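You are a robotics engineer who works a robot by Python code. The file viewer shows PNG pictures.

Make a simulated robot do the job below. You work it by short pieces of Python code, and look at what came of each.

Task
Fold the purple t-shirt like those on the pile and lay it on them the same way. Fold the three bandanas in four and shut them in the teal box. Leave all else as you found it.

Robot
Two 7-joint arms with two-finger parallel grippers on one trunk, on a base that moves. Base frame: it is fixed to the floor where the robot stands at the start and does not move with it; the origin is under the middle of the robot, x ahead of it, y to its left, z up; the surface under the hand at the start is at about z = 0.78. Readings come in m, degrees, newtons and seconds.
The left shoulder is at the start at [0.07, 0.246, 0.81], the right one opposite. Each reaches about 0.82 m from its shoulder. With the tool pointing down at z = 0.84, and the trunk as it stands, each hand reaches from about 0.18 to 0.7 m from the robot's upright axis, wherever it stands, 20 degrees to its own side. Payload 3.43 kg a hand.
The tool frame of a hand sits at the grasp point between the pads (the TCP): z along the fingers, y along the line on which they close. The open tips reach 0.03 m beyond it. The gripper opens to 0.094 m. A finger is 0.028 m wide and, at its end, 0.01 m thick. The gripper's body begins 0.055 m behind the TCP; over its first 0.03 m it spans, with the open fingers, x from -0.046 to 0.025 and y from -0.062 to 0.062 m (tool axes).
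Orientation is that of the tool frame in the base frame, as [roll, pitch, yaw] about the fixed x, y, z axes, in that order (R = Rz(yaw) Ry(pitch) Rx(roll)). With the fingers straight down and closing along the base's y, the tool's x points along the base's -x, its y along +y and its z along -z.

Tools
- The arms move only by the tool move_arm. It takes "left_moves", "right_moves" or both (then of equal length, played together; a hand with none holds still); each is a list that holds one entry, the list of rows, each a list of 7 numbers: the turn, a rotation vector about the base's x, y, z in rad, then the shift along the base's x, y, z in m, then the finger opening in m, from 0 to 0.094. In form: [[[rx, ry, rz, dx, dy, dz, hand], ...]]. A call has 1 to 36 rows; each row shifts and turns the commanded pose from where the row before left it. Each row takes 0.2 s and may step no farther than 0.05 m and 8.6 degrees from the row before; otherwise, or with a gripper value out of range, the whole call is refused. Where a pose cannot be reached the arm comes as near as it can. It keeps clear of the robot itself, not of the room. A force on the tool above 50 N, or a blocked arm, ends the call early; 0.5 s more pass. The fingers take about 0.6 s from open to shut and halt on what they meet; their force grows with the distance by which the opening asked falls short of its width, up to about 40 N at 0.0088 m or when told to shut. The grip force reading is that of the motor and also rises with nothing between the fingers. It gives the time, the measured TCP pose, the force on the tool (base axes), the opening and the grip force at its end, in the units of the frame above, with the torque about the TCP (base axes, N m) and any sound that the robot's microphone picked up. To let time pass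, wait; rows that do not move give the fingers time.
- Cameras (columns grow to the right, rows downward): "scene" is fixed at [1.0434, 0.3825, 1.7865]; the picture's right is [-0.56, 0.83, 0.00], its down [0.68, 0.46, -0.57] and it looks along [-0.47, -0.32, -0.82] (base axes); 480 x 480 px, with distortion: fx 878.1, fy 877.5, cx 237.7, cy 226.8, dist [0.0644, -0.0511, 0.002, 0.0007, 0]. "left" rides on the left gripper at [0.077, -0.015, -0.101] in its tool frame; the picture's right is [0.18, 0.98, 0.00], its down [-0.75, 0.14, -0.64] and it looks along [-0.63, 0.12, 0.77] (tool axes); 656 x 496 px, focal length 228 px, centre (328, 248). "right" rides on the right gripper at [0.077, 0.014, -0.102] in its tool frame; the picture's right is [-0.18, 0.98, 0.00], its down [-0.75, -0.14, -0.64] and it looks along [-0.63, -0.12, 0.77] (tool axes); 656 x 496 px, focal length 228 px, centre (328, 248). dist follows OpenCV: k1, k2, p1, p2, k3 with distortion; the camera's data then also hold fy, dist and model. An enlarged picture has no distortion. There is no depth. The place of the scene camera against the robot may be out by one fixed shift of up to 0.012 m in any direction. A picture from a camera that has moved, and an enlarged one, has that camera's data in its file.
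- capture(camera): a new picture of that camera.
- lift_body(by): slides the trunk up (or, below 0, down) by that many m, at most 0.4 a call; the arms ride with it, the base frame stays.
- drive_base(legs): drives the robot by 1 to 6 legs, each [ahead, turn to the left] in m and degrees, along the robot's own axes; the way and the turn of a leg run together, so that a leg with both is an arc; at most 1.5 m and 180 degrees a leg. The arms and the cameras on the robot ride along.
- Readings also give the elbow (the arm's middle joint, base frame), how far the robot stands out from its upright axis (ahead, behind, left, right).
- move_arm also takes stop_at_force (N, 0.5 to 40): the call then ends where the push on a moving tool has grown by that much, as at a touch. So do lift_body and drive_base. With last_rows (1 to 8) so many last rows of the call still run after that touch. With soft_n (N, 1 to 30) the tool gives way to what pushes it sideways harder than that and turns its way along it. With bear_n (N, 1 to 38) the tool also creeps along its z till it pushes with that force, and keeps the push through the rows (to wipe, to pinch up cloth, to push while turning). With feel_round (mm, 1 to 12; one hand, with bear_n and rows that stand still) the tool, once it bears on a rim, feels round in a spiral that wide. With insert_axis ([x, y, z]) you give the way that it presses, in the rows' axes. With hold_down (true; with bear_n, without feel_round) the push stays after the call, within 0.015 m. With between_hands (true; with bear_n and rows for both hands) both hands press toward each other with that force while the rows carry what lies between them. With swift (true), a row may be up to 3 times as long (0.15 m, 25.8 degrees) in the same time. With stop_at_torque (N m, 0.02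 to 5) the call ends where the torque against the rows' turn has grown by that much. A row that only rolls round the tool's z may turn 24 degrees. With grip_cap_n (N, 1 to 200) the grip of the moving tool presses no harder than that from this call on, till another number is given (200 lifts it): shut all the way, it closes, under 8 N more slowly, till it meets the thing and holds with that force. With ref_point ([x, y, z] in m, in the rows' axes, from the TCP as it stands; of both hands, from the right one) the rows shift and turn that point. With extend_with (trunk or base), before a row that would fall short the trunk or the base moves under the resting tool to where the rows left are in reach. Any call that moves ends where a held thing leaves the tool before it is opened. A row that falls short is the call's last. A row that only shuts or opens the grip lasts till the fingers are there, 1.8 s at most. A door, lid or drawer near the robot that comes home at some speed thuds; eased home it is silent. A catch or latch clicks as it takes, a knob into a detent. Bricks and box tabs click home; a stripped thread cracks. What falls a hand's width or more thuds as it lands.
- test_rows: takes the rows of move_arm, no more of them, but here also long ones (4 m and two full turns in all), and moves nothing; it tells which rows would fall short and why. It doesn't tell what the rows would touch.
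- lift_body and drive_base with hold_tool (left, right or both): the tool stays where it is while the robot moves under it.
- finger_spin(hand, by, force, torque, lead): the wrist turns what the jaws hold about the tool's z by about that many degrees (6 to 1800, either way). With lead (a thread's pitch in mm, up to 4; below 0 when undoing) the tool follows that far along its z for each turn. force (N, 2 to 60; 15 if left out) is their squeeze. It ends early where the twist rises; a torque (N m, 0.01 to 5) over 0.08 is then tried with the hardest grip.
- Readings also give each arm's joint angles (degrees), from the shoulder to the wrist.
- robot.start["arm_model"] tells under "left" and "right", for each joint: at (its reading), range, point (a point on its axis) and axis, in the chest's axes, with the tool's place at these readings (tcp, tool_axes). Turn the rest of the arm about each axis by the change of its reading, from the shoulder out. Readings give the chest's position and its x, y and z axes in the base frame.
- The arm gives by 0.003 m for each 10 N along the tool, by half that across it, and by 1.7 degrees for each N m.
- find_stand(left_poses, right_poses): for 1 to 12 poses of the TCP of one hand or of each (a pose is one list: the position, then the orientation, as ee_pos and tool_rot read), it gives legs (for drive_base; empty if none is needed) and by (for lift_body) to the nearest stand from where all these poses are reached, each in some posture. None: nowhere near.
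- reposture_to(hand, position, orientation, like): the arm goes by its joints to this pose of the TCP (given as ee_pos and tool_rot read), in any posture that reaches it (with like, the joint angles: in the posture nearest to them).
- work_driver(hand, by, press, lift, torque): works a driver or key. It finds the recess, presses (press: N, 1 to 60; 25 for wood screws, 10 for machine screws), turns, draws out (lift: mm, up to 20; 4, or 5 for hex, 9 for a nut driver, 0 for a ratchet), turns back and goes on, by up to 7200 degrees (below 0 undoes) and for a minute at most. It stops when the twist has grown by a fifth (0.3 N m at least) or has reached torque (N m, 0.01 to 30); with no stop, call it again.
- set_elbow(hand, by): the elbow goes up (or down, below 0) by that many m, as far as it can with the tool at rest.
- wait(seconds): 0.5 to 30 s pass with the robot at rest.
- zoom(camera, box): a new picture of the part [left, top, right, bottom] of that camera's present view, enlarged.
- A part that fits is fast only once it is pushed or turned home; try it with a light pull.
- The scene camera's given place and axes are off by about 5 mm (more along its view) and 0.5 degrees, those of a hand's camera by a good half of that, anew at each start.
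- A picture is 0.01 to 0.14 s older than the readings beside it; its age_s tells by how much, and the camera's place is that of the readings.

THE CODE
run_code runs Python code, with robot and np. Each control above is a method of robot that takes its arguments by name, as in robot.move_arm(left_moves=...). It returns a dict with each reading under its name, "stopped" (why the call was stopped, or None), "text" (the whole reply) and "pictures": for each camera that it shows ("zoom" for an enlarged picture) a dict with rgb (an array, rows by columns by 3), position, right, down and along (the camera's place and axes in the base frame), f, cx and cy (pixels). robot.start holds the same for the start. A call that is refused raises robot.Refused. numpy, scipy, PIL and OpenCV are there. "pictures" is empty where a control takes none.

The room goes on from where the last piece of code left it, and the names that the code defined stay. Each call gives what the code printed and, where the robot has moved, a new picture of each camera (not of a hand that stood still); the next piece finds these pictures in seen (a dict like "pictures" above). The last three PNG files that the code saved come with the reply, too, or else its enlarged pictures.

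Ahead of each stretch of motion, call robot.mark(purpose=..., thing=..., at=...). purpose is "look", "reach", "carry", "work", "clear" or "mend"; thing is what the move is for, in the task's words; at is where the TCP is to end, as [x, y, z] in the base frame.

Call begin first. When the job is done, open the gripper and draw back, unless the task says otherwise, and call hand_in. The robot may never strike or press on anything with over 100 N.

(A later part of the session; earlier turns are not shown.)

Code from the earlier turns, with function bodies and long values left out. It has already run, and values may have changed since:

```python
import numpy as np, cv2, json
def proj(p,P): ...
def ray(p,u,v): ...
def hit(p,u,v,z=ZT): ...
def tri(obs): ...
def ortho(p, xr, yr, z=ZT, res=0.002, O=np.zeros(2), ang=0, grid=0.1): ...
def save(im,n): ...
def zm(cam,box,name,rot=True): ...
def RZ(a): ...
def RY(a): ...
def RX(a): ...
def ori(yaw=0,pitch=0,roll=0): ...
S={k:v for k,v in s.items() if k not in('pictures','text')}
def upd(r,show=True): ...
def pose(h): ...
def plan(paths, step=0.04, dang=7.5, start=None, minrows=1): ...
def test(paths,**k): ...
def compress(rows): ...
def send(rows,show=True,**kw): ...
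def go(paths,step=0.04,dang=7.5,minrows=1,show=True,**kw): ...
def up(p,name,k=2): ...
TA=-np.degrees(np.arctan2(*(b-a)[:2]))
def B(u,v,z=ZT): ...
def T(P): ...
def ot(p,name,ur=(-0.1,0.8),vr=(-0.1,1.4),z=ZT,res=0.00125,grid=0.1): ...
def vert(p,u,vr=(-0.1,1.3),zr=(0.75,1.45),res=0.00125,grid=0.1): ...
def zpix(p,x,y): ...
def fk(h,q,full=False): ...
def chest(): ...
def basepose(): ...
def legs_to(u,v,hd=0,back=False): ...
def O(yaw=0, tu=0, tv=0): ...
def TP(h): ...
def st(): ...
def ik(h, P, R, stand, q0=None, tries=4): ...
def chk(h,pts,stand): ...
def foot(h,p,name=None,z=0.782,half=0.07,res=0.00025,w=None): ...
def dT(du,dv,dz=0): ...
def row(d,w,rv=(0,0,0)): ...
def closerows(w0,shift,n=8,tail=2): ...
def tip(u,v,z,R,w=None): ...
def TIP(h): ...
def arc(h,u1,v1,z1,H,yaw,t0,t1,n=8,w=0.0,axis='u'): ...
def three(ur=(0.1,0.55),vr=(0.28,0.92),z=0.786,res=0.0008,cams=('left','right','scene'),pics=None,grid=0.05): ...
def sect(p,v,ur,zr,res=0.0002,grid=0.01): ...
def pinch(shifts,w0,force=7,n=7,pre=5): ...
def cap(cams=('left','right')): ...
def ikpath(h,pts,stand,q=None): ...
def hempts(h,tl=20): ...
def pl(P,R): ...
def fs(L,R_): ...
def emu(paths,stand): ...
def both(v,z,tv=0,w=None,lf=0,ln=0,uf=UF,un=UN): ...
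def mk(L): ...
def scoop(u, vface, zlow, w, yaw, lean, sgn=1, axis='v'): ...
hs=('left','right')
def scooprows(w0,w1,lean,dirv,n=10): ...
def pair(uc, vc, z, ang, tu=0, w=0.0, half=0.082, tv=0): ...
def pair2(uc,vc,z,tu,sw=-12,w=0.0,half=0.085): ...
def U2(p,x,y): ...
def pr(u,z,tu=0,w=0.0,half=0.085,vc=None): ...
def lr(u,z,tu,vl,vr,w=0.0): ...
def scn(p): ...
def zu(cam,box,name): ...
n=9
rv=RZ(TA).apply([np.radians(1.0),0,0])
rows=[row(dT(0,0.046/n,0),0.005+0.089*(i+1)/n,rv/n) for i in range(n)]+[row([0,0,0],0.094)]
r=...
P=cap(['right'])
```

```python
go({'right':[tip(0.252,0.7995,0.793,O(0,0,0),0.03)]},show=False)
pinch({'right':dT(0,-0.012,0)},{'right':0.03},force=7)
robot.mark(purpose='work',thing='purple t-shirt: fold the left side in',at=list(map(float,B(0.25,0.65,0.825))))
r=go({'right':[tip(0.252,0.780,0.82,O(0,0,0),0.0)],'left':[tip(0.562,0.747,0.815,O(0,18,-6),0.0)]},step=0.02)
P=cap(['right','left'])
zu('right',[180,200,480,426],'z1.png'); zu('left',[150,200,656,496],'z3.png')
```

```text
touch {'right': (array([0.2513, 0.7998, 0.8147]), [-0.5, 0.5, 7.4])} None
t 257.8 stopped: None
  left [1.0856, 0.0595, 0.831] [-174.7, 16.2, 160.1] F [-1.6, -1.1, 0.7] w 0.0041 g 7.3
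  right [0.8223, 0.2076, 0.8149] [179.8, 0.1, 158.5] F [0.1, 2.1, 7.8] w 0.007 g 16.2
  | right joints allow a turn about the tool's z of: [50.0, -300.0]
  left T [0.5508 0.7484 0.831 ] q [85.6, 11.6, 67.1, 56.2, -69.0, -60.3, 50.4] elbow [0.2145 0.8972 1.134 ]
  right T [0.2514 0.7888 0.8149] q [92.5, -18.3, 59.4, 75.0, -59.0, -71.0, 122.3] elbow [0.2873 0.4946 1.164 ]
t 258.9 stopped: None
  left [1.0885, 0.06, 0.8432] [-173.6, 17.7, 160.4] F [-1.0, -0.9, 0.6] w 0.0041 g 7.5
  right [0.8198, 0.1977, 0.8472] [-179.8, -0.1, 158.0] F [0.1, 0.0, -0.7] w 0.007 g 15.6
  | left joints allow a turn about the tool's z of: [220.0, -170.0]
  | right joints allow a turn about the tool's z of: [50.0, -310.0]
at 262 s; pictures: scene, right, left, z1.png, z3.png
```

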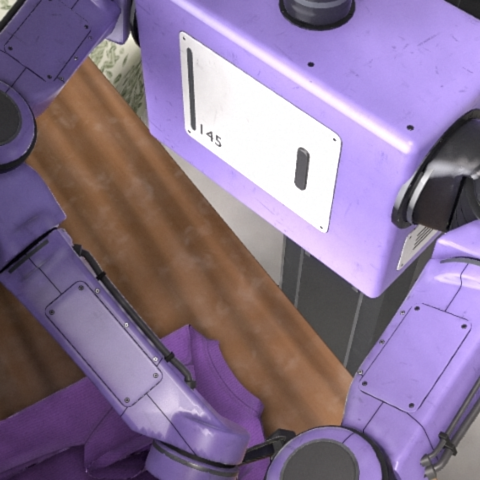

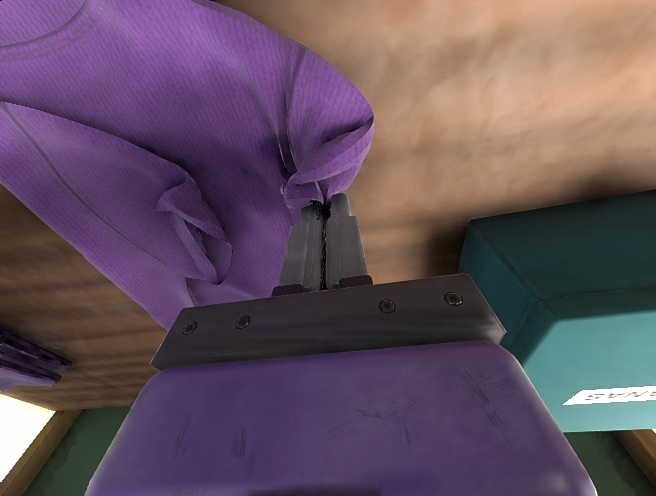

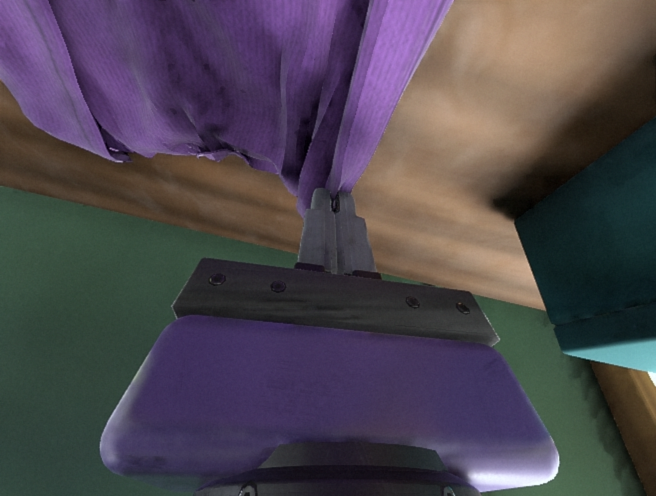

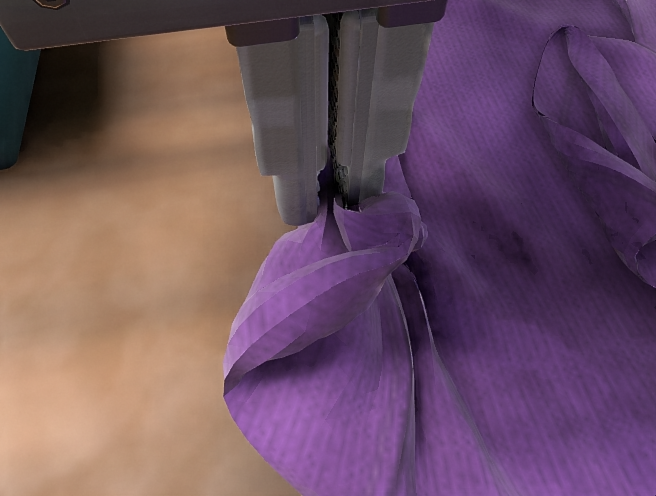

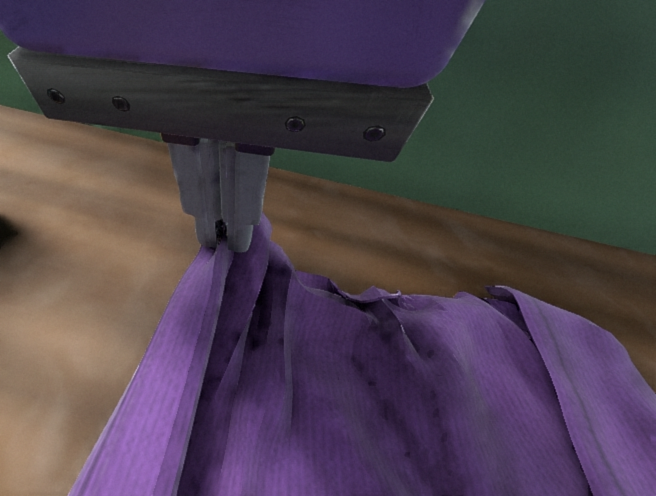

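```python
paths={'right':[tip(0.252,0.745,0.838,O(8,0,14),0.0),tip(0.252,0.70,0.833,O(18,0,28),0.0)],
       'left':[tip(0.564,0.722,0.835,O(0,23,0),0.0),tip(0.566,0.686,0.832,O(0,27,6),0.0)]}
t=test(paths,step=0.02)
if 'every row' in t['text']:
    r=go(paths,step=0.02); print(TIP('left'),TIP('right'))
    P=cap(['right','left','scene'])
    three(ur=(0.08,0.62),vr=(0.42,0.92),cams=('right','scene','left'),pics=P)
```

```text
every row is in reach
t 263.3 stopped: None
  left [1.0627, -0.001, 0.8591] [173.2, 26.8, 155.4] F [-1.2, -1.0, 1.0] w 0.0041 g 7.1
  right [0.785, 0.1127, 0.8597] [153.3, 8.6, 174.5] F [-0.7, -0.6, -1.7] w 0.0065 g 13.1
  | left joints allow a turn about the tool's z of: [240.0, -100.0]
  | right joints allow a turn about the tool's z of: [60.0, -360.0]
[0.5654 0.6865 0.8325] [0.2519 0.7009 0.8332]
at 264 s; pictures: scene, right, left, o1.png, o2.png, o3.png
```

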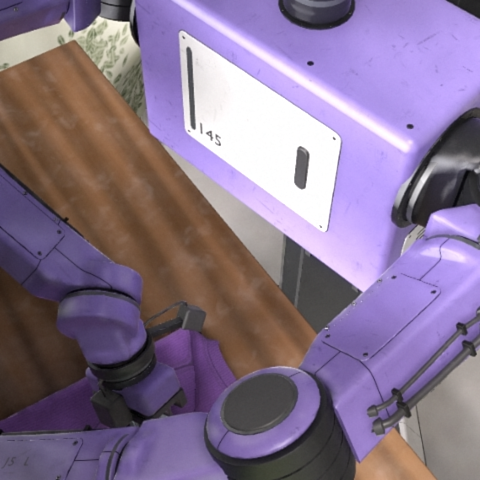

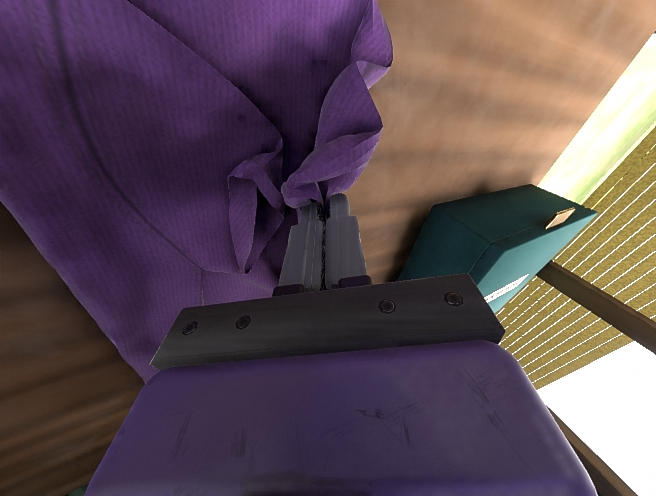

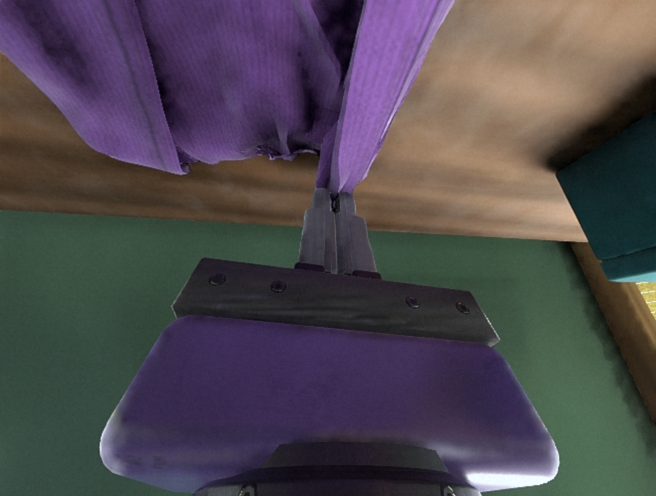

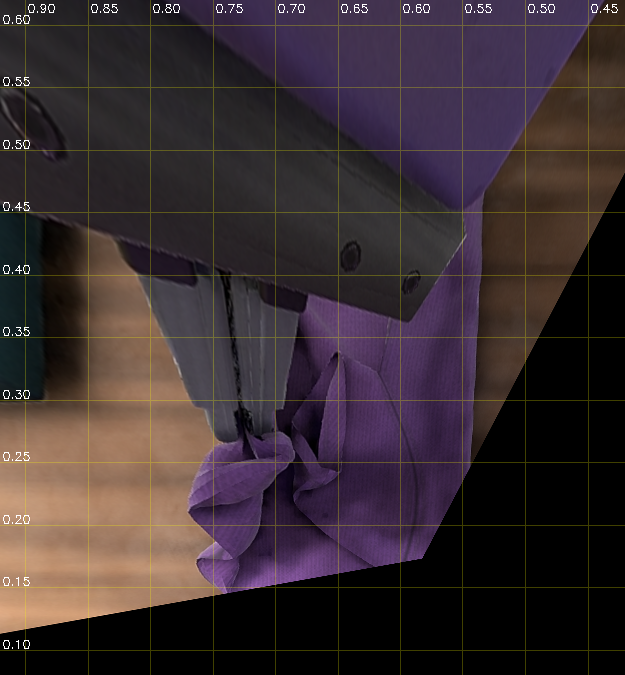

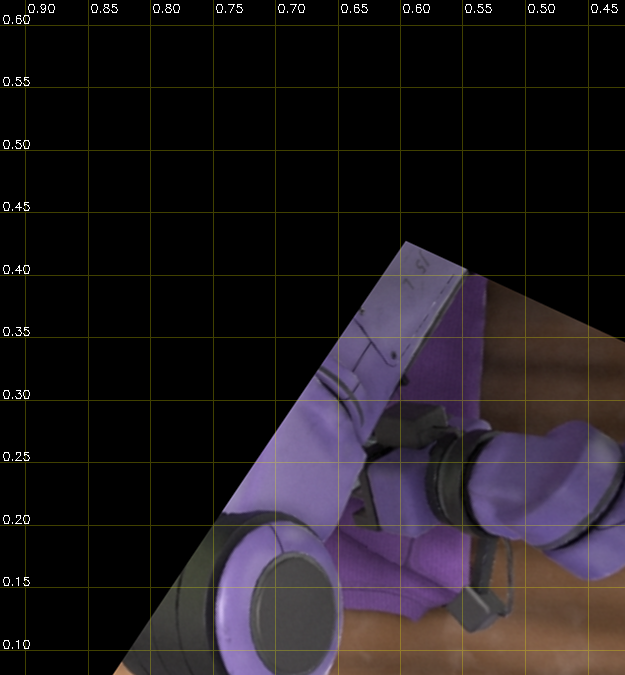

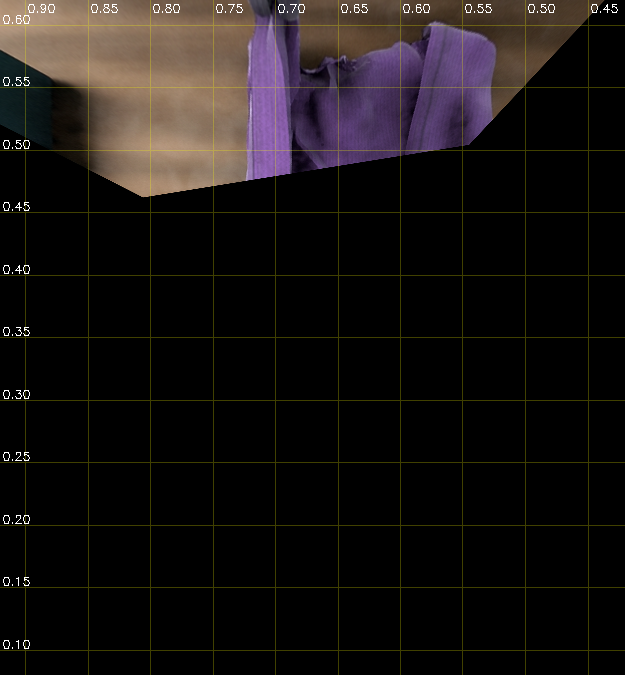

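```python
paths={'right':[tip(0.254,0.675,0.824,O(34,0,33),0.0),tip(0.256,0.658,0.808,O(48,0,36),0.0)],
       'left':[tip(0.567,0.667,0.821,O(0,29,11),0.0),tip(0.568,0.654,0.803,O(0,30,15),0.0)]}
t=test(paths,step=0.02)
if 'every row' in t['text']:
    r=go(paths,step=0.02); print(TIP('left'),TIP('right'))
    P=cap(['right','left','scene'])
    three(ur=(0.08,0.62),vr=(0.42,0.92),cams=('right','scene','left'),pics=P,z=0.789)
```

```text
every row is in reach
t 265.2 stopped: None
  left [1.0508, -0.0355, 0.8281] [162.5, 29.0, 149.6] F [-1.4, -0.9, 1.5] w 0.0041 g 7.7
  right [0.7714, 0.0674, 0.8323] [153.9, 25.6, -160.0] F [-1.1, -0.4, -1.4] w 0.0062 g 12.6
  | left joints allow a turn about the tool's z of: [250.0, -90.0]
  | right joints allow a turn about the tool's z of: [100.0, -310.0]
[0.5686 0.654  0.8031] [0.2558 0.6573 0.808 ]
at 266 s; pictures: scene, right, left, o1.png, o2.png, o3.png
```

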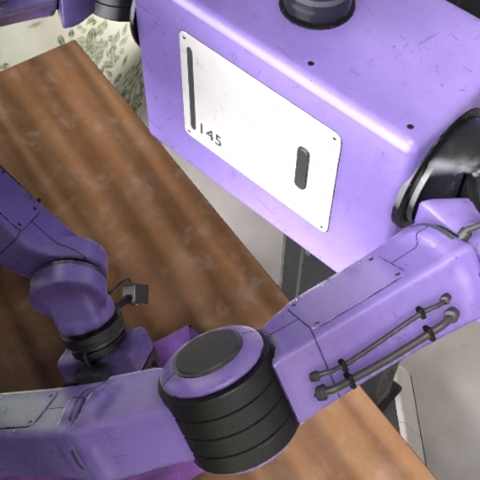

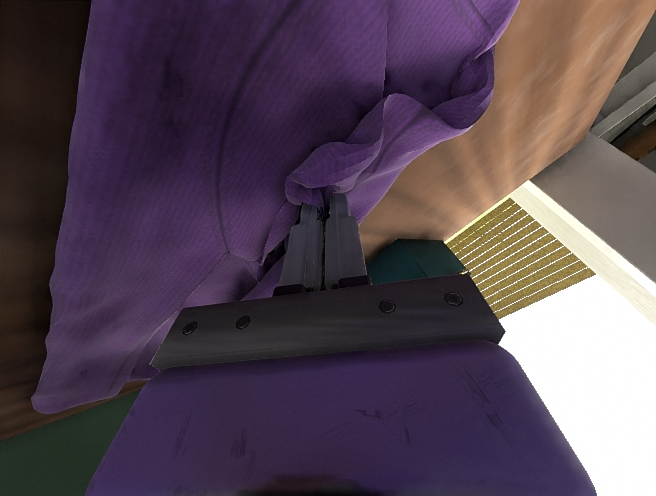

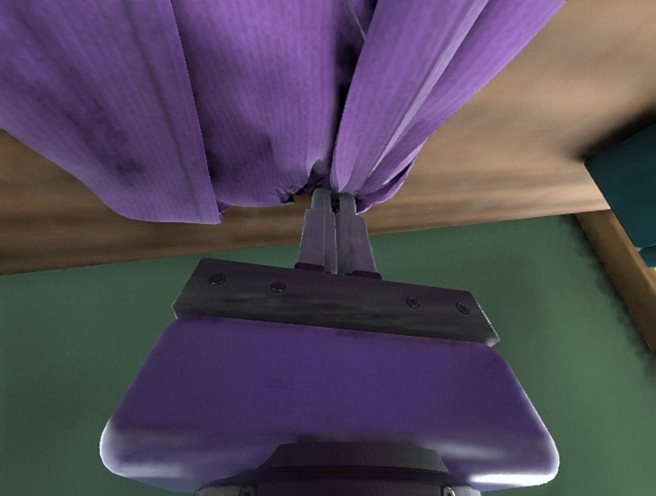

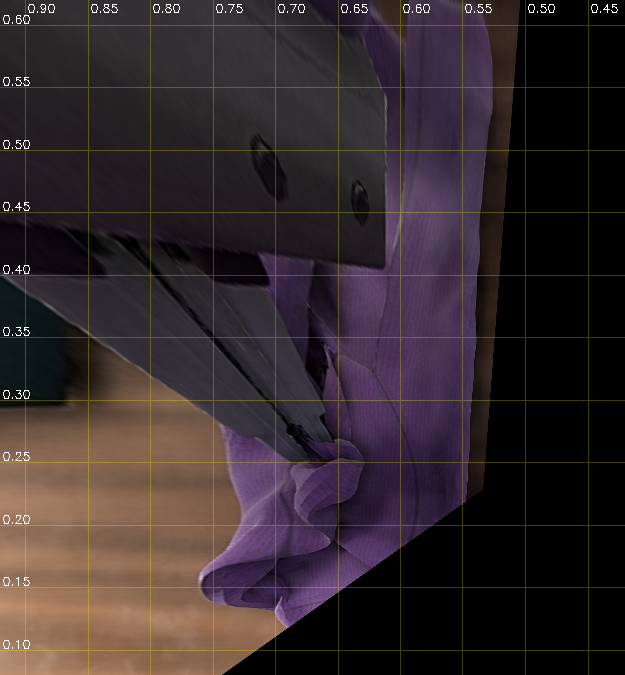

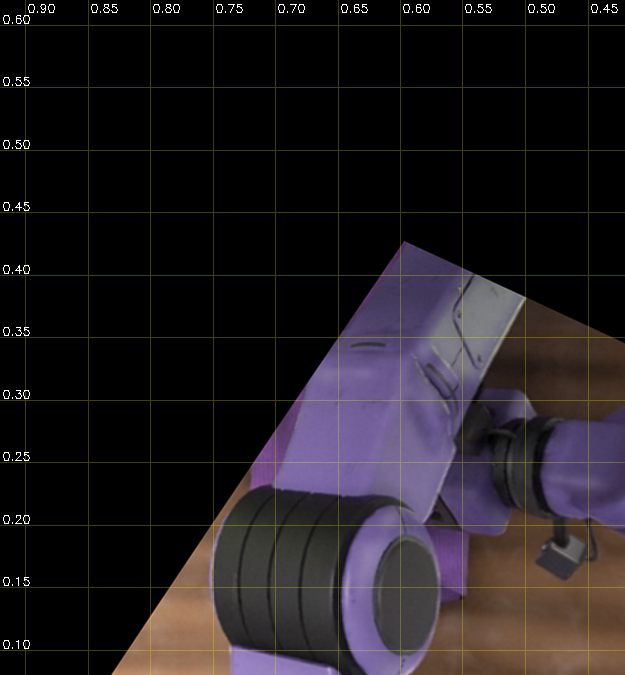

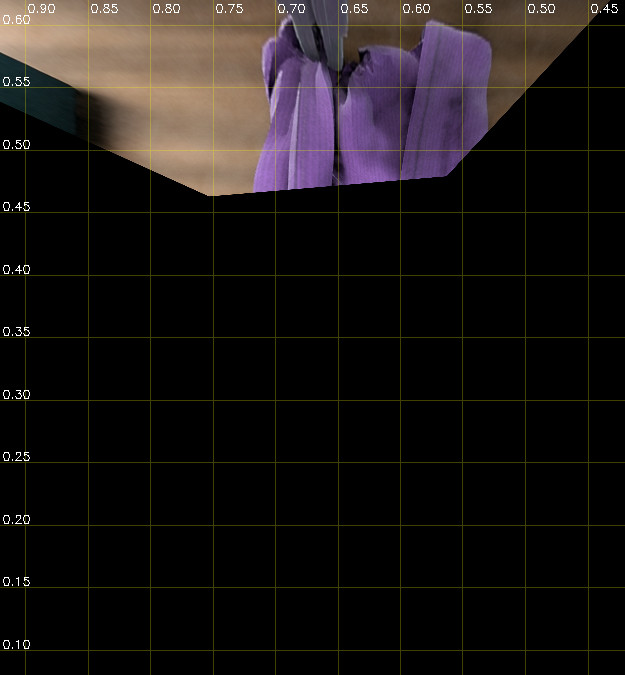

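```python
zu('right',[120,240,420,496],'z1.png'); zu('left',[60,220,500,496],'z3.png')
```

```text
at 266 s; pictures: z1.png, z3.png
```

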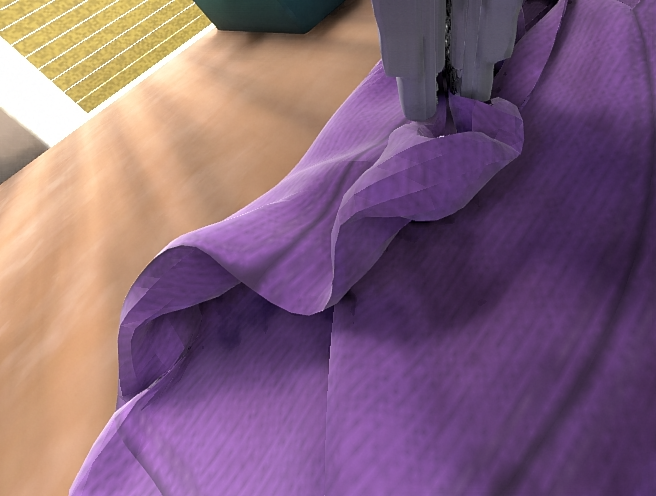

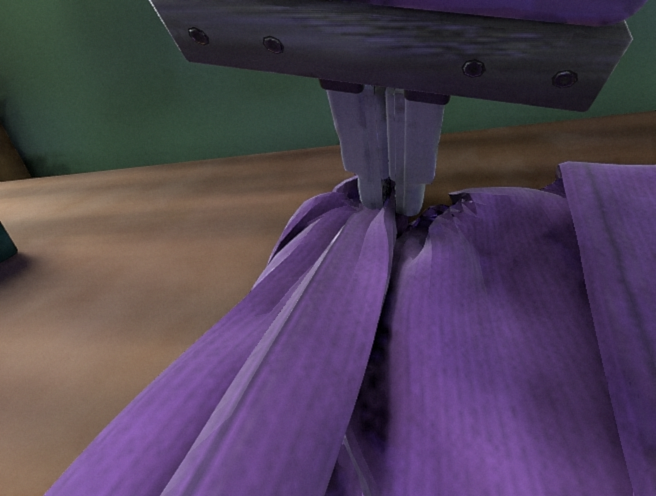

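```python
robot.mark(purpose='clear',thing='purple t-shirt: left side folded in',at=list(map(float,B(0.30,0.58,0.91))))
Rr=O(48,0,36);Rl=O(0,30,15)
go({'right':[tip(0.256,0.655,0.801,Rr,0.0)],'left':[tip(0.5686,0.653,0.796,Rl,0.0)]},show=False)
send({h:[row([0,0,0],0.018)]*2 for h in hs},show=False)
paths={'right':[tip(0.250,0.638,0.804,Rr,0.018),tip(0.243,0.618,0.825,O(50,0,30),0.02),tip(0.27,0.575,0.885,O(60,0,8),0.03)],
       'left':[tip(0.569,0.634,0.797,Rl,0.018),tip(0.567,0.620,0.818,O(0,28,10),0.02),tip(0.535,0.66,0.885,O(-20,16,0),0.03)]}
t=test(paths,step=0.022)
if 'every row' in t['text']:
    r=go(paths,step=0.022)
    P=cap(['right','left','scene'])
    three(ur=(0.08,0.62),vr=(0.42,0.92),cams=('right','scene','left'),pics=P,z=0.787)
```

```text
every row is in reach
t 274.1 stopped: None
  left [1.0306, -0.0136, 0.9138] [174.4, 15.1, 137.5] F [-1.3, -0.8, 0.6] w 0.0313 g 0.0
  right [0.7595, -0.0017, 0.9144] [176.1, 6.7, -142.0] F [-0.7, 0.2, -0.4] w 0.0281 g 0.1
  | left joints allow a turn about the tool's z of: [220.0, -150.0]
  | right joints allow a turn about the tool's z of: [200.0, -240.0]
at 274 s; pictures: scene, right, left, o1.png, o2.png, o3.png
```

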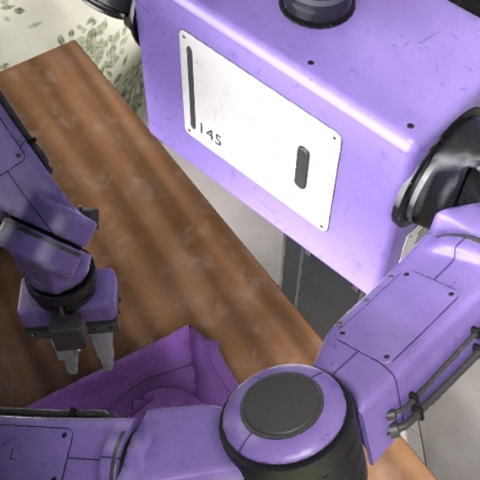

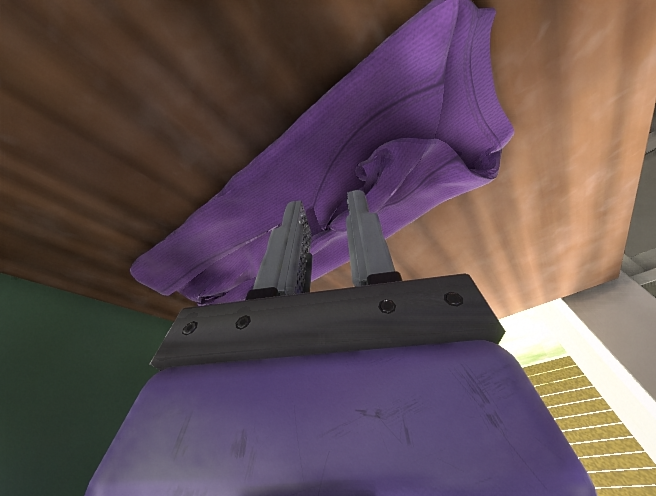

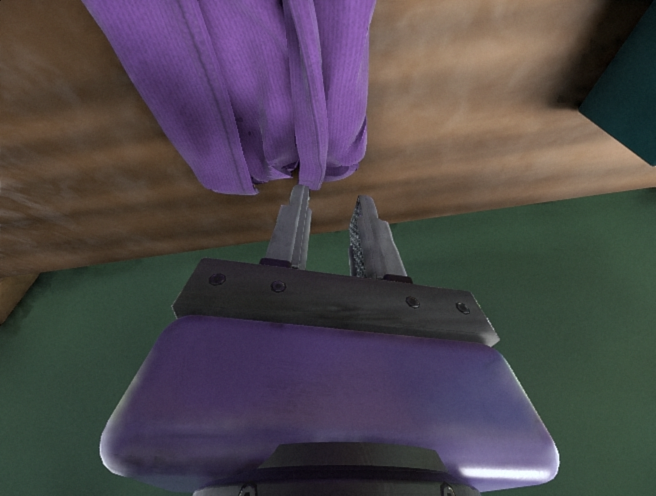

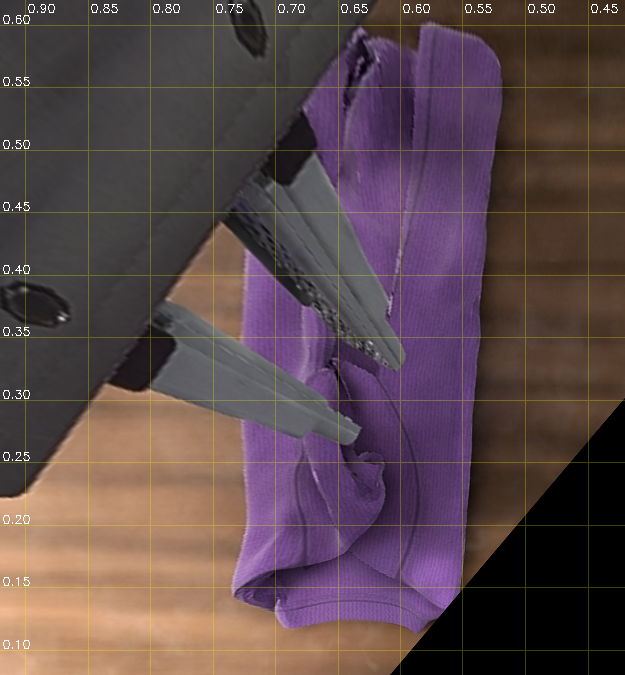

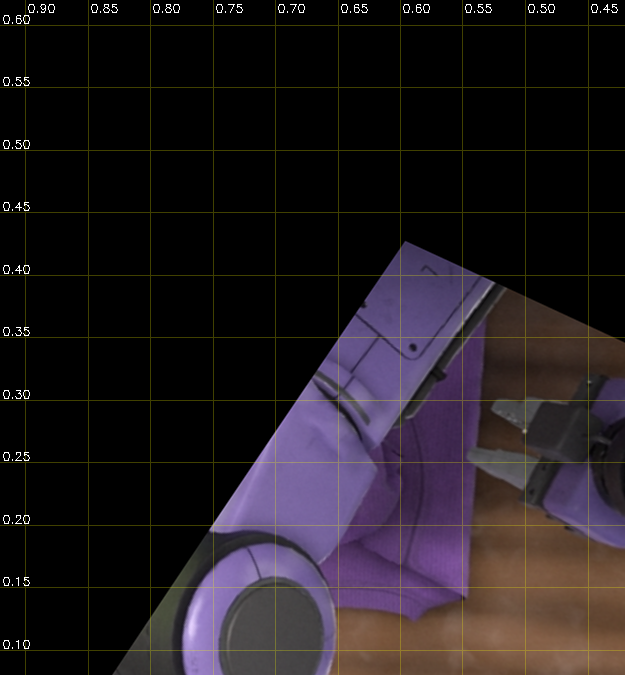

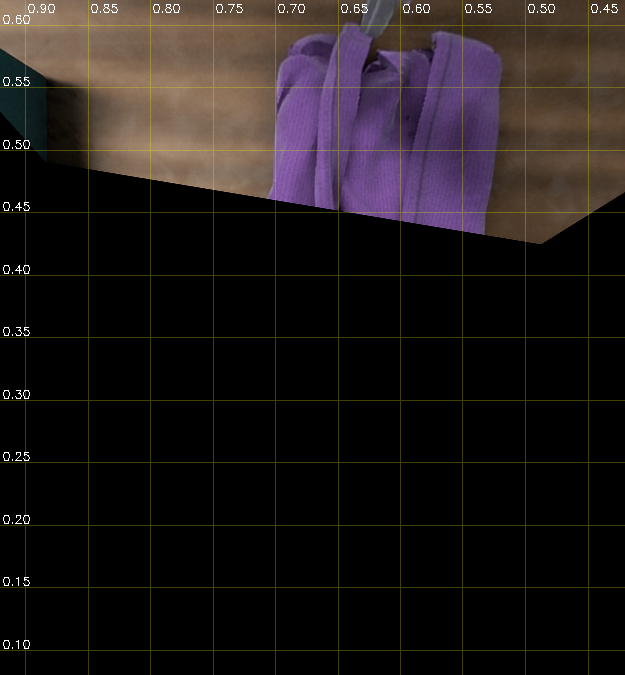

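```python
zl=zu('left',[260,270,500,450],'z1.png'); zr=zu('right',[120,250,360,496],'z3.png')
ot(zl,'z2.png',(0.47,0.63),(0.50,0.73),0.786,0.0003,0.02)
```

```text
at 274 s; pictures: z1.png, z3.png, z2.png
```

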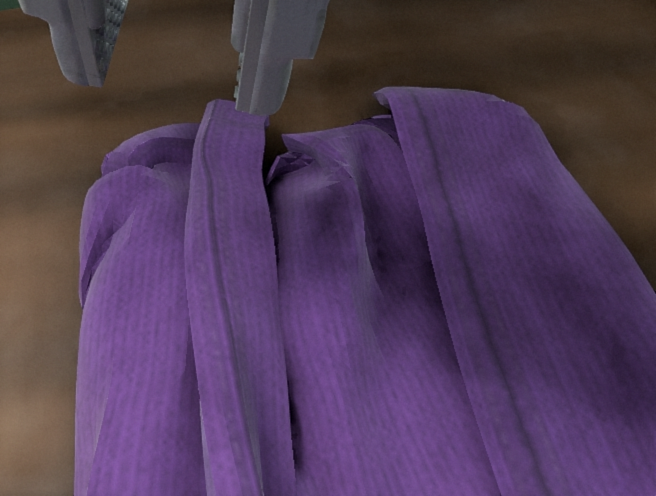

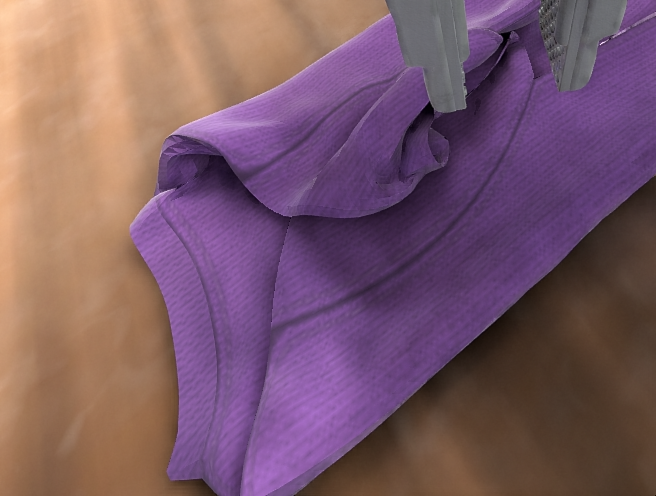

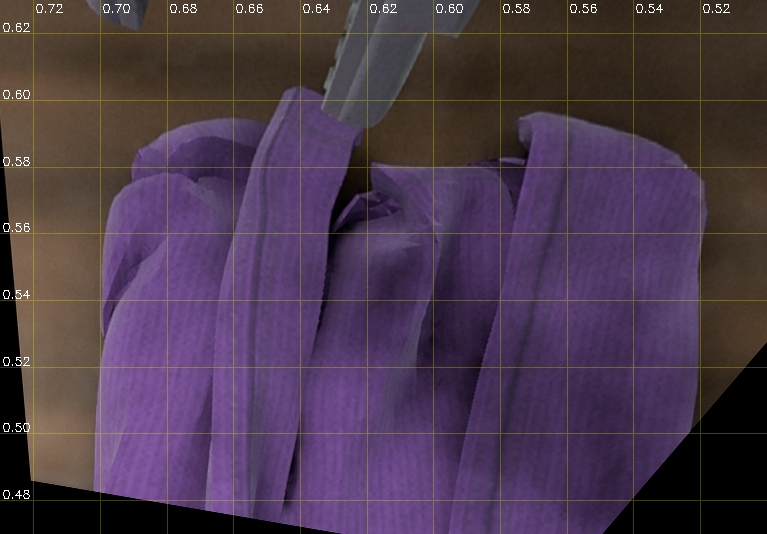

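```python
cz=S['chest position'][2]
def lr2(u,z,tu,vl,vr,w=0.0,sw=-4,tvl=0,tvr=0):
    d=np.tan(np.radians(-sw))*(vl-vr)/2
    return tip(u+d,vl,z,RZ(sw)*O(-90,tu,tvl),w),tip(u-d,vr,z,RZ(sw)*O(90,tu,tvr),w)
for stand in [(-0.07,0.546,0,cz),(-0.07,0.546,2,cz),(-0.07,0.546,1,cz-0.05)]:
    for h,i in (('left',0),('right',1)):
        chk(h,[lr2(0.557,z,0,0.688,0.535)[i][:2] for z in (0.83,0.785)],stand)
for tu in (45,60,70):
  for h,i in (('left',0),('right',1)):
    chk(h,[lr2(0.14,0.805,tu,0.718,0.565)[i][:2]],(-0.37,0.54,1,cz))
```

```text
left (-0.07, 0.546, 0, 1.1693) [np.float64(0.0), np.float64(0.0)] [ 79.  15.  77.  48. -62. -85. -36.] elbow [ 0.35  0.29 -0.06]
right (-0.07, 0.546, 0, 1.1693) [np.float64(0.0), np.float64(0.0)] [ 83. -12.  50.  25. -34. -80. -30.] elbow [ 0.34 -0.16 -0.05]
left (-0.07, 0.546, 2, 1.1693) [np.float64(0.0), np.float64(0.0)] [ 79.  10.  77.  42. -62. -86. -38.] elbow [ 0.35  0.27 -0.06]
right (-0.07, 0.546, 2, 1.1693) [np.float64(0.0), np.float64(0.0)] [ 87.  -7.  48.  35. -34. -76. -28.] elbow [ 0.35 -0.19 -0.04]
left (-0.07, 0.546, 1, 1.1193) [np.float64(0.0), np.float64(0.0)] [ 85.  16.  76.  52. -58. -90. -33.] elbow [ 0.35  0.3  -0.03]
right (-0.07, 0.546, 1, 1.1193) [np.float64(0.0), np.float64(0.0)] [ 92.  -5.  54.  41. -36. -82. -23.] elbow [ 0.36 -0.2  -0.01]
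left (-0.37, 0.54, 1, 1.1693) [np.float64(0.0)] [  99.   42.   41.  120. -148.  -64.   41.] elbow [0.3  0.43 0.01]
right (-0.37, 0.54, 1, 1.1693) [np.float64(0.0)] [ 111.  -16.   36.  101. -108.  -66.   71.] elbow [ 0.33 -0.15  0.07]
left (-0.37, 0.54, 1, 1.1693) [np.float64(0.0)] [ 104.   23.   23.  119. -160.  -81.   80.] elbow [0.34 0.35 0.04]
right (-0.37, 0.54, 1, 1.1693) [np.float64(0.0)] [ 104.  -21.   33.   99. -112.  -87.   88.] elbow [ 0.33 -0.13  0.04]
left (-0.37, 0.54, 1, 1.1693) [np.float64(0.0)] [ 100.   14.   18.  116. -157.  -98.   97.] elbow [0.35 0.31 0.02]
right (-0.37, 0.54, 1, 1.1693) [np.float64(0.0)] [  96.  -21.   32.   96. -113. -103.   97.] elbow [ 0.34 -0.13  0.  ]
at 274 s; pictures: none, as the robot has not moved
```

```python
robot.mark(purpose='reach',thing='purple t-shirt: hem corners',at=list(map(float,B(0.557,0.61,0.83))))
r=robot.drive_base(legs=[[0,-12]],hold_tool='left'); upd(r,False); print(basepose(),TIP('left'),TIP('right'))
a=lr2(0.553,0.845,0,0.69,0.53,0.034); b=lr2(0.555,0.812,0,0.688,0.535,0.034)
paths={'left':[tip(0.545,0.69,0.87,O(-65,6,0),0.034),a[0],b[0]],'right':[tip(0.44,0.515,0.875,O(75,0,3),0.034),a[1],b[1]]}
t=test(paths)
if 'every row' in t['text']:
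    r=go(paths); st()
    P=cap(['right','left'])
    save(np.hstack([foot('left',P['left'],z=0.786,half=0.06,res=0.0003),foot('right',P['right'],z=0.786,half=0.06,res=0.0003)]),'f.png')
```

```text
(np.float64(-0.0736), np.float64(0.5447), np.float64(1.0686853135682952)) [0.5352 0.6621 0.8842] [0.2696 0.5046 0.8849]
every row is in reach
t 279.8 stopped: None
  left [1.0713, -0.0002, 0.8417] [179.9, 0.0, 64.2] F [-0.8, -0.1, 0.4] w 0.0343 g 0.1
  right [1.0052, -0.1385, 0.843] [-180.0, 0.1, -115.8] F [-1.7, -0.3, -0.2] w 0.0321 g 0.1
  | left joints allow a turn about the tool's z of: [140.0, -240.0]
  | right joints allow a turn about the tool's z of: [210.0, -150.0]
  left T [0.5595 0.6876 0.8417] q [83.9, 14.2, 73.4, 49.9, -57.8, -85.9, -35.0] elbow [0.278  0.8428 1.129 ]
  right T [0.5492 0.5347 0.843 ] q [88.6, -3.9, 56.4, 39.6, -40.8, -80.7, -22.8] elbow [0.2903 0.3516 1.144 ]
at 280 s; pictures: scene, right, left, f.png
```

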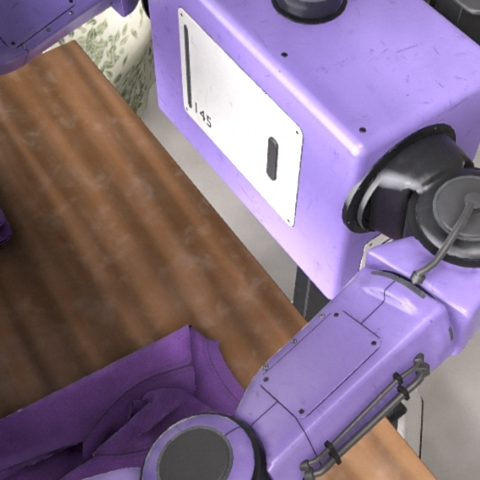

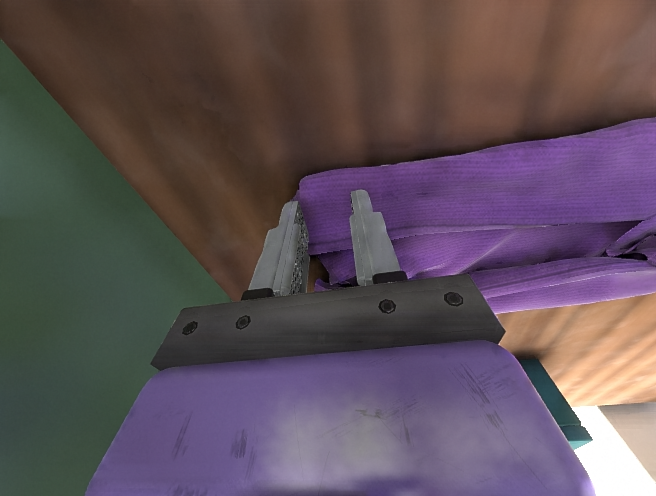

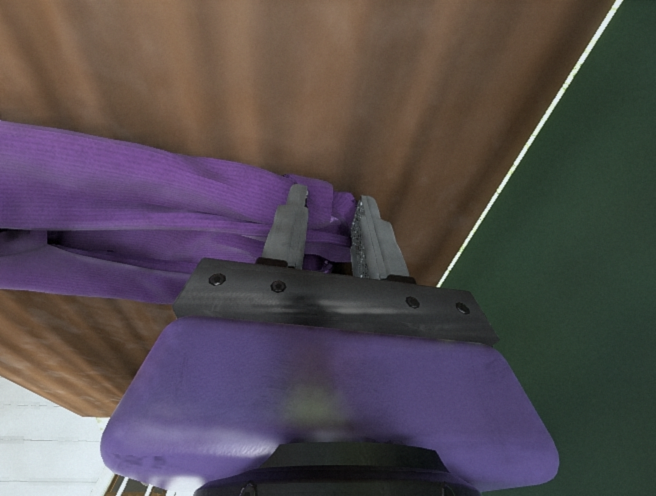

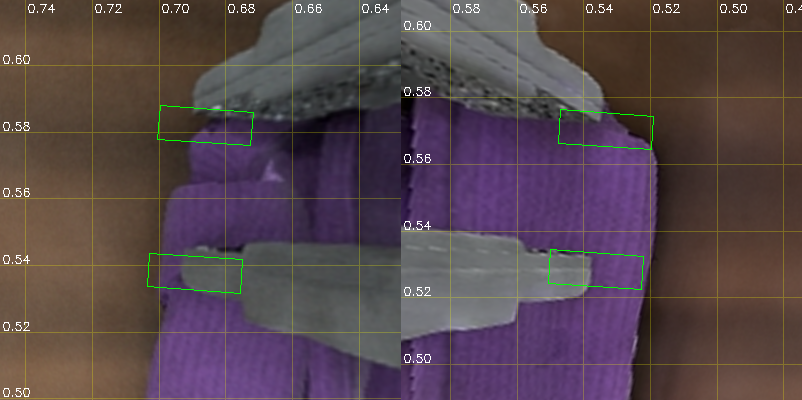

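```python
Rl=RZ(-4)*O(-90);Rr=RZ(-4)*O(90)
go({'left':[tip(0.548,0.688,0.793,Rl,0.038)],'right':[tip(0.543,0.532,0.793,Rr,0.036)]},show=False,step=0.012)
pinch({'left':dT(-0.015,0.001,0),'right':dT(-0.014,0.001,0)},{'left':0.038,'right':0.036},force=8,n=8)
robot.mark(purpose='work',thing='purple t-shirt: fold the hem up to the shoulders',at=list(map(float,B(0.13,0.64,0.82))))
r=go({'left':[tip(0.525,0.6895,0.808,Rl,0),tip(0.495,0.692,0.83,RZ(-4)*O(-90,8),0)],'right':[tip(0.521,0.5335,0.808,Rr,0),tip(0.487,0.536,0.83,RZ(-4)*O(90,8),0)]},step=0.02)
P=cap(['right','left'])
zu('left',[150,200,550,480],'z1.png'); zu('right',[110,200,510,480],'z3.png')
```

```text
touch {'left': (array([0.5479, 0.688 , 0.8155]), [0.1, 0.0, 5.3]), 'right': (array([0.5434, 0.5322, 0.8139]), [-0.7, -1.3, 6.6])} None
t 284.5 stopped: None
  left [1.0481, 0.0104, 0.8164] [179.8, 0.2, 64.4] F [1.9, -1.6, 8.4] w 0.0076 g 11.6
  right [0.9867, -0.133, 0.8141] [-179.4, 0.0, -115.8] F [1.9, -0.5, 7.6] w 0.0051 g 7.4
  | left joints allow a turn about the tool's z of: [140.0, -250.0]
  | right joints allow a turn about the tool's z of: [210.0, -160.0]
  left T [0.5341 0.6889 0.8164] q [82.6, 18.4, 72.3, 58.5, -61.9, -81.8, -31.4] elbow [0.2727 0.8644 1.122 ]
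  right T [0.53   0.5329 0.8141] q [88.7, -1.8, 53.3, 47.0, -43.9, -73.9, -20.9] elbow [0.2925 0.3407 1.143 ]
t 286.4 stopped: None
  left [1.0088, 0.0299, 0.8565] [172.5, -0.3, 64.5] F [-0.7, -0.9, 0.6] w 0.0038 g 40.0
  right [0.9432, -0.112, 0.8553] [-172.6, -0.1, -115.3] F [0.1, -0.3, -0.5] w 0.0049 g 6.0
  | left joints allow a turn about the tool's z of: [150.0, -250.0]
  | right joints allow a turn about the tool's z of: [190.0, -170.0]
at 286 s; pictures: scene, right, left, z1.png, z3.png
```

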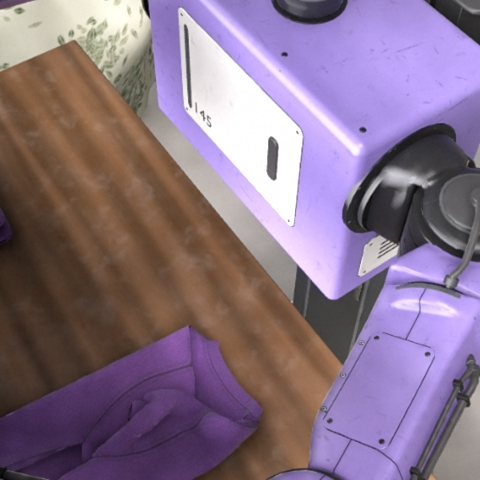

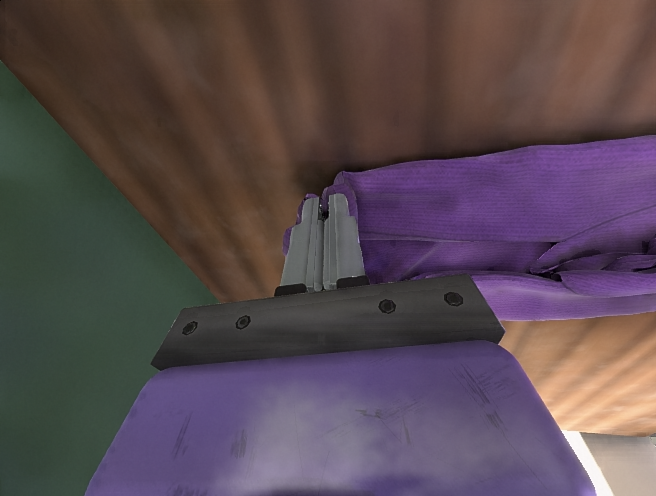

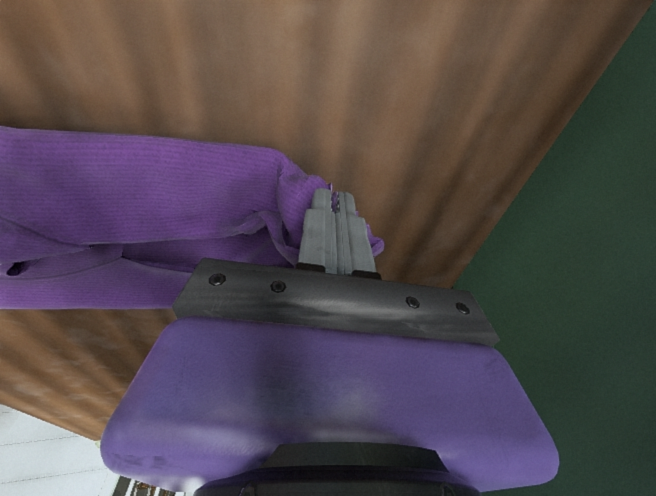

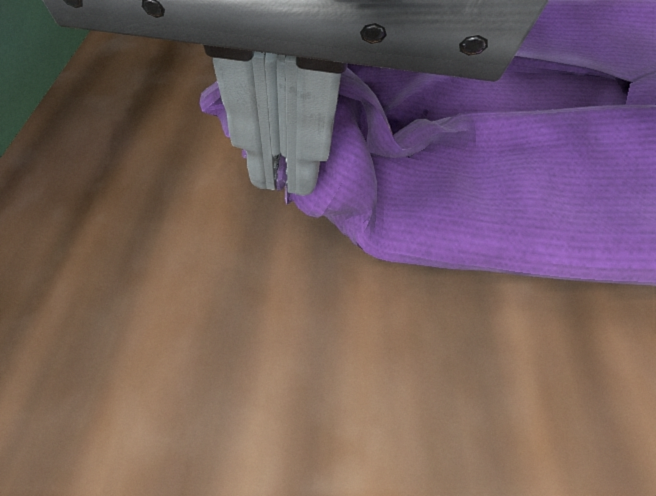

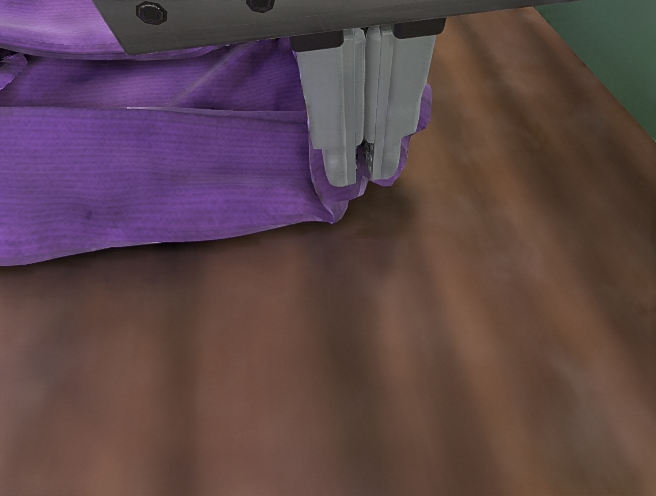

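```python
def hem(u,z,tu,w=0.0,half=0.078):
    vc=0.611+(0.535-u)*0.07
    return lr2(u,z,tu,vc+half,vc-half,w)
r=go(mk([hem(0.45,0.842,16),hem(0.405,0.844,25)]),step=0.025)
P=cap(['right','left','scene'])
zu('left',[100,180,550,496],'z1.png'); zu('right',[110,180,560,496],'z3.png')
ot(P['scene'],'o1.png',(0.05,0.45),(0.45,0.8),0.787,0.0007,0.05);pass
```

```text
t 287.9 stopped: None
  left [0.9253, 0.0698, 0.8708] [154.9, 0.1, 64.0] F [-1.1, -1.0, 0.9] w 0.0035 g 40.1
  right [0.8583, -0.071, 0.8705] [-155.2, -0.3, -115.9] F [-0.5, -0.6, -0.8] w 0.0046 g 5.8
  | left joints allow a turn about the tool's z of: [190.0, -160.0]
  | right joints allow a turn about the tool's z of: [130.0, -210.0]
at 288 s; pictures: scene, right, left, z1.png, z3.png, o1.png
```

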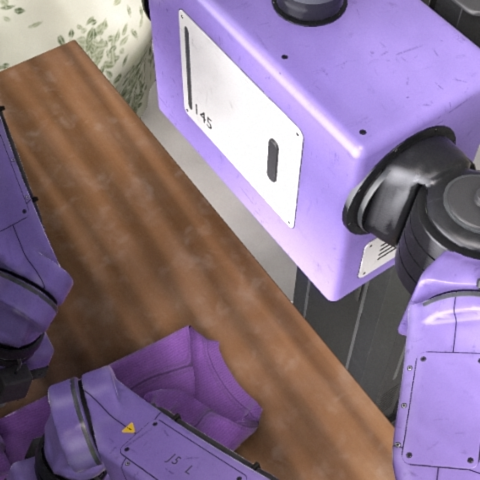

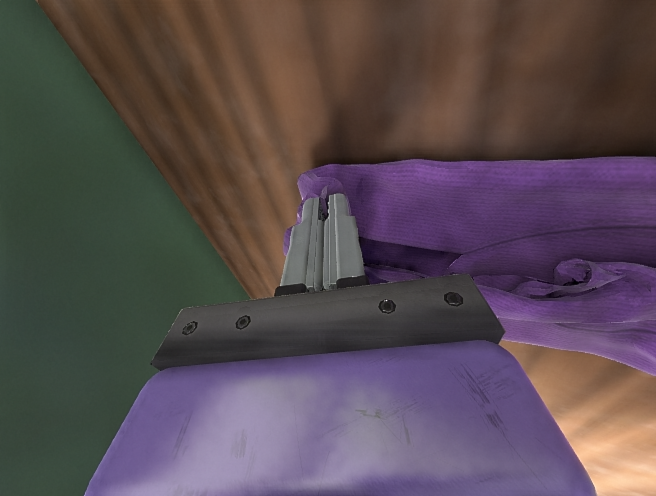

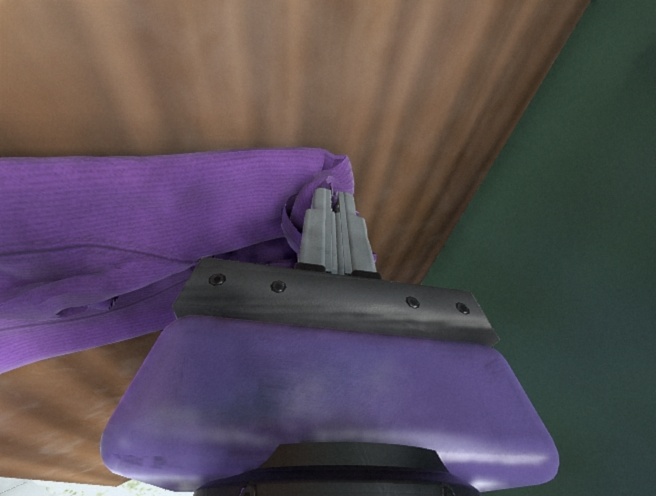

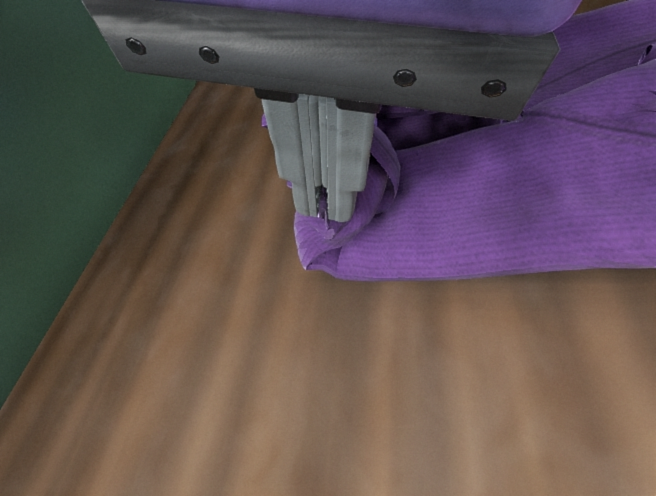

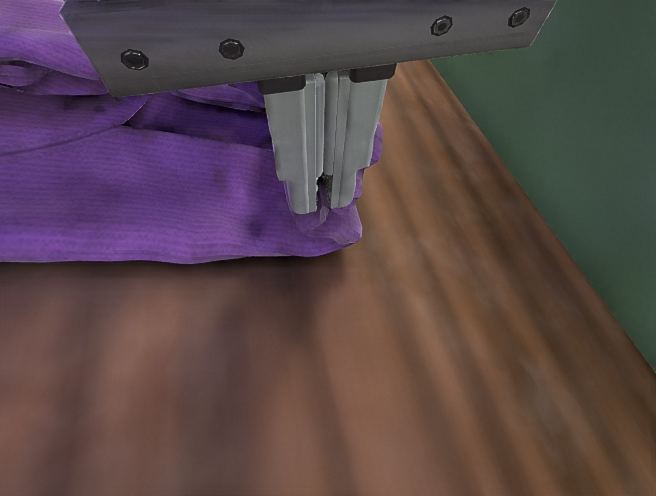

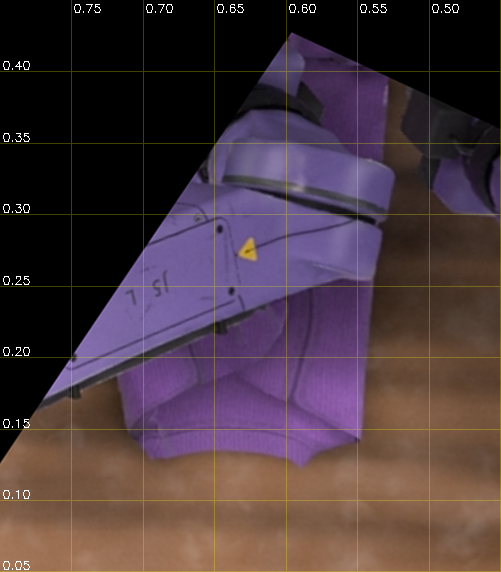

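```python
r=robot.drive_base(legs=[[-0.20,2]]); upd(r,False); print(basepose(),TIP('left'),TIP('right'))
paths=mk([hem(0.188,0.83,42),hem(0.180,0.815,58)])
t=test(paths,step=0.02)
if 'every row' in t['text']:
    r=go(paths,step=0.02); st()
P=cap(['right','left','scene'])
three(ur=(0.05,0.45),vr=(0.45,0.8),res=0.0006,cams=('right','scene','left'),pics=P,z=0.79)
```

```text
(np.float64(-0.2687), np.float64(0.5388), np.float64(3.568685313568295)) [0.2028 0.7082 0.8446] [0.1981 0.5522 0.8447]
every row is in reach
t 292.1 stopped: None
  left [0.7112, 0.1731, 0.8301] [122.2, 0.2, 64.3] F [-2.8, -2.3, 2.1] w 0.0035 g 40.2
  right [0.6438, 0.0324, 0.8303] [-122.1, 0.2, -115.8] F [-2.0, -1.4, -2.9] w 0.0046 g 4.4
  | left joints allow a turn about the tool's z of: [140.0, -110.0]
  | right joints allow a turn about the tool's z of: [130.0, -10.0]
  left T [0.1609 0.7157 0.8301] q [97.7, 36.3, 32.7, 129.4, -161.3, -86.5, 65.6] elbow [0.018  0.9612 1.171 ]
  right T [0.1502 0.56   0.8303] q [108.9, -20.5, 36.6, 111.9, -104.5, -94.1, 97.6] elbow [0.0645 0.4298 1.227 ]
at 292 s; pictures: scene, right, left, o1.png, o2.png, o3.png
```

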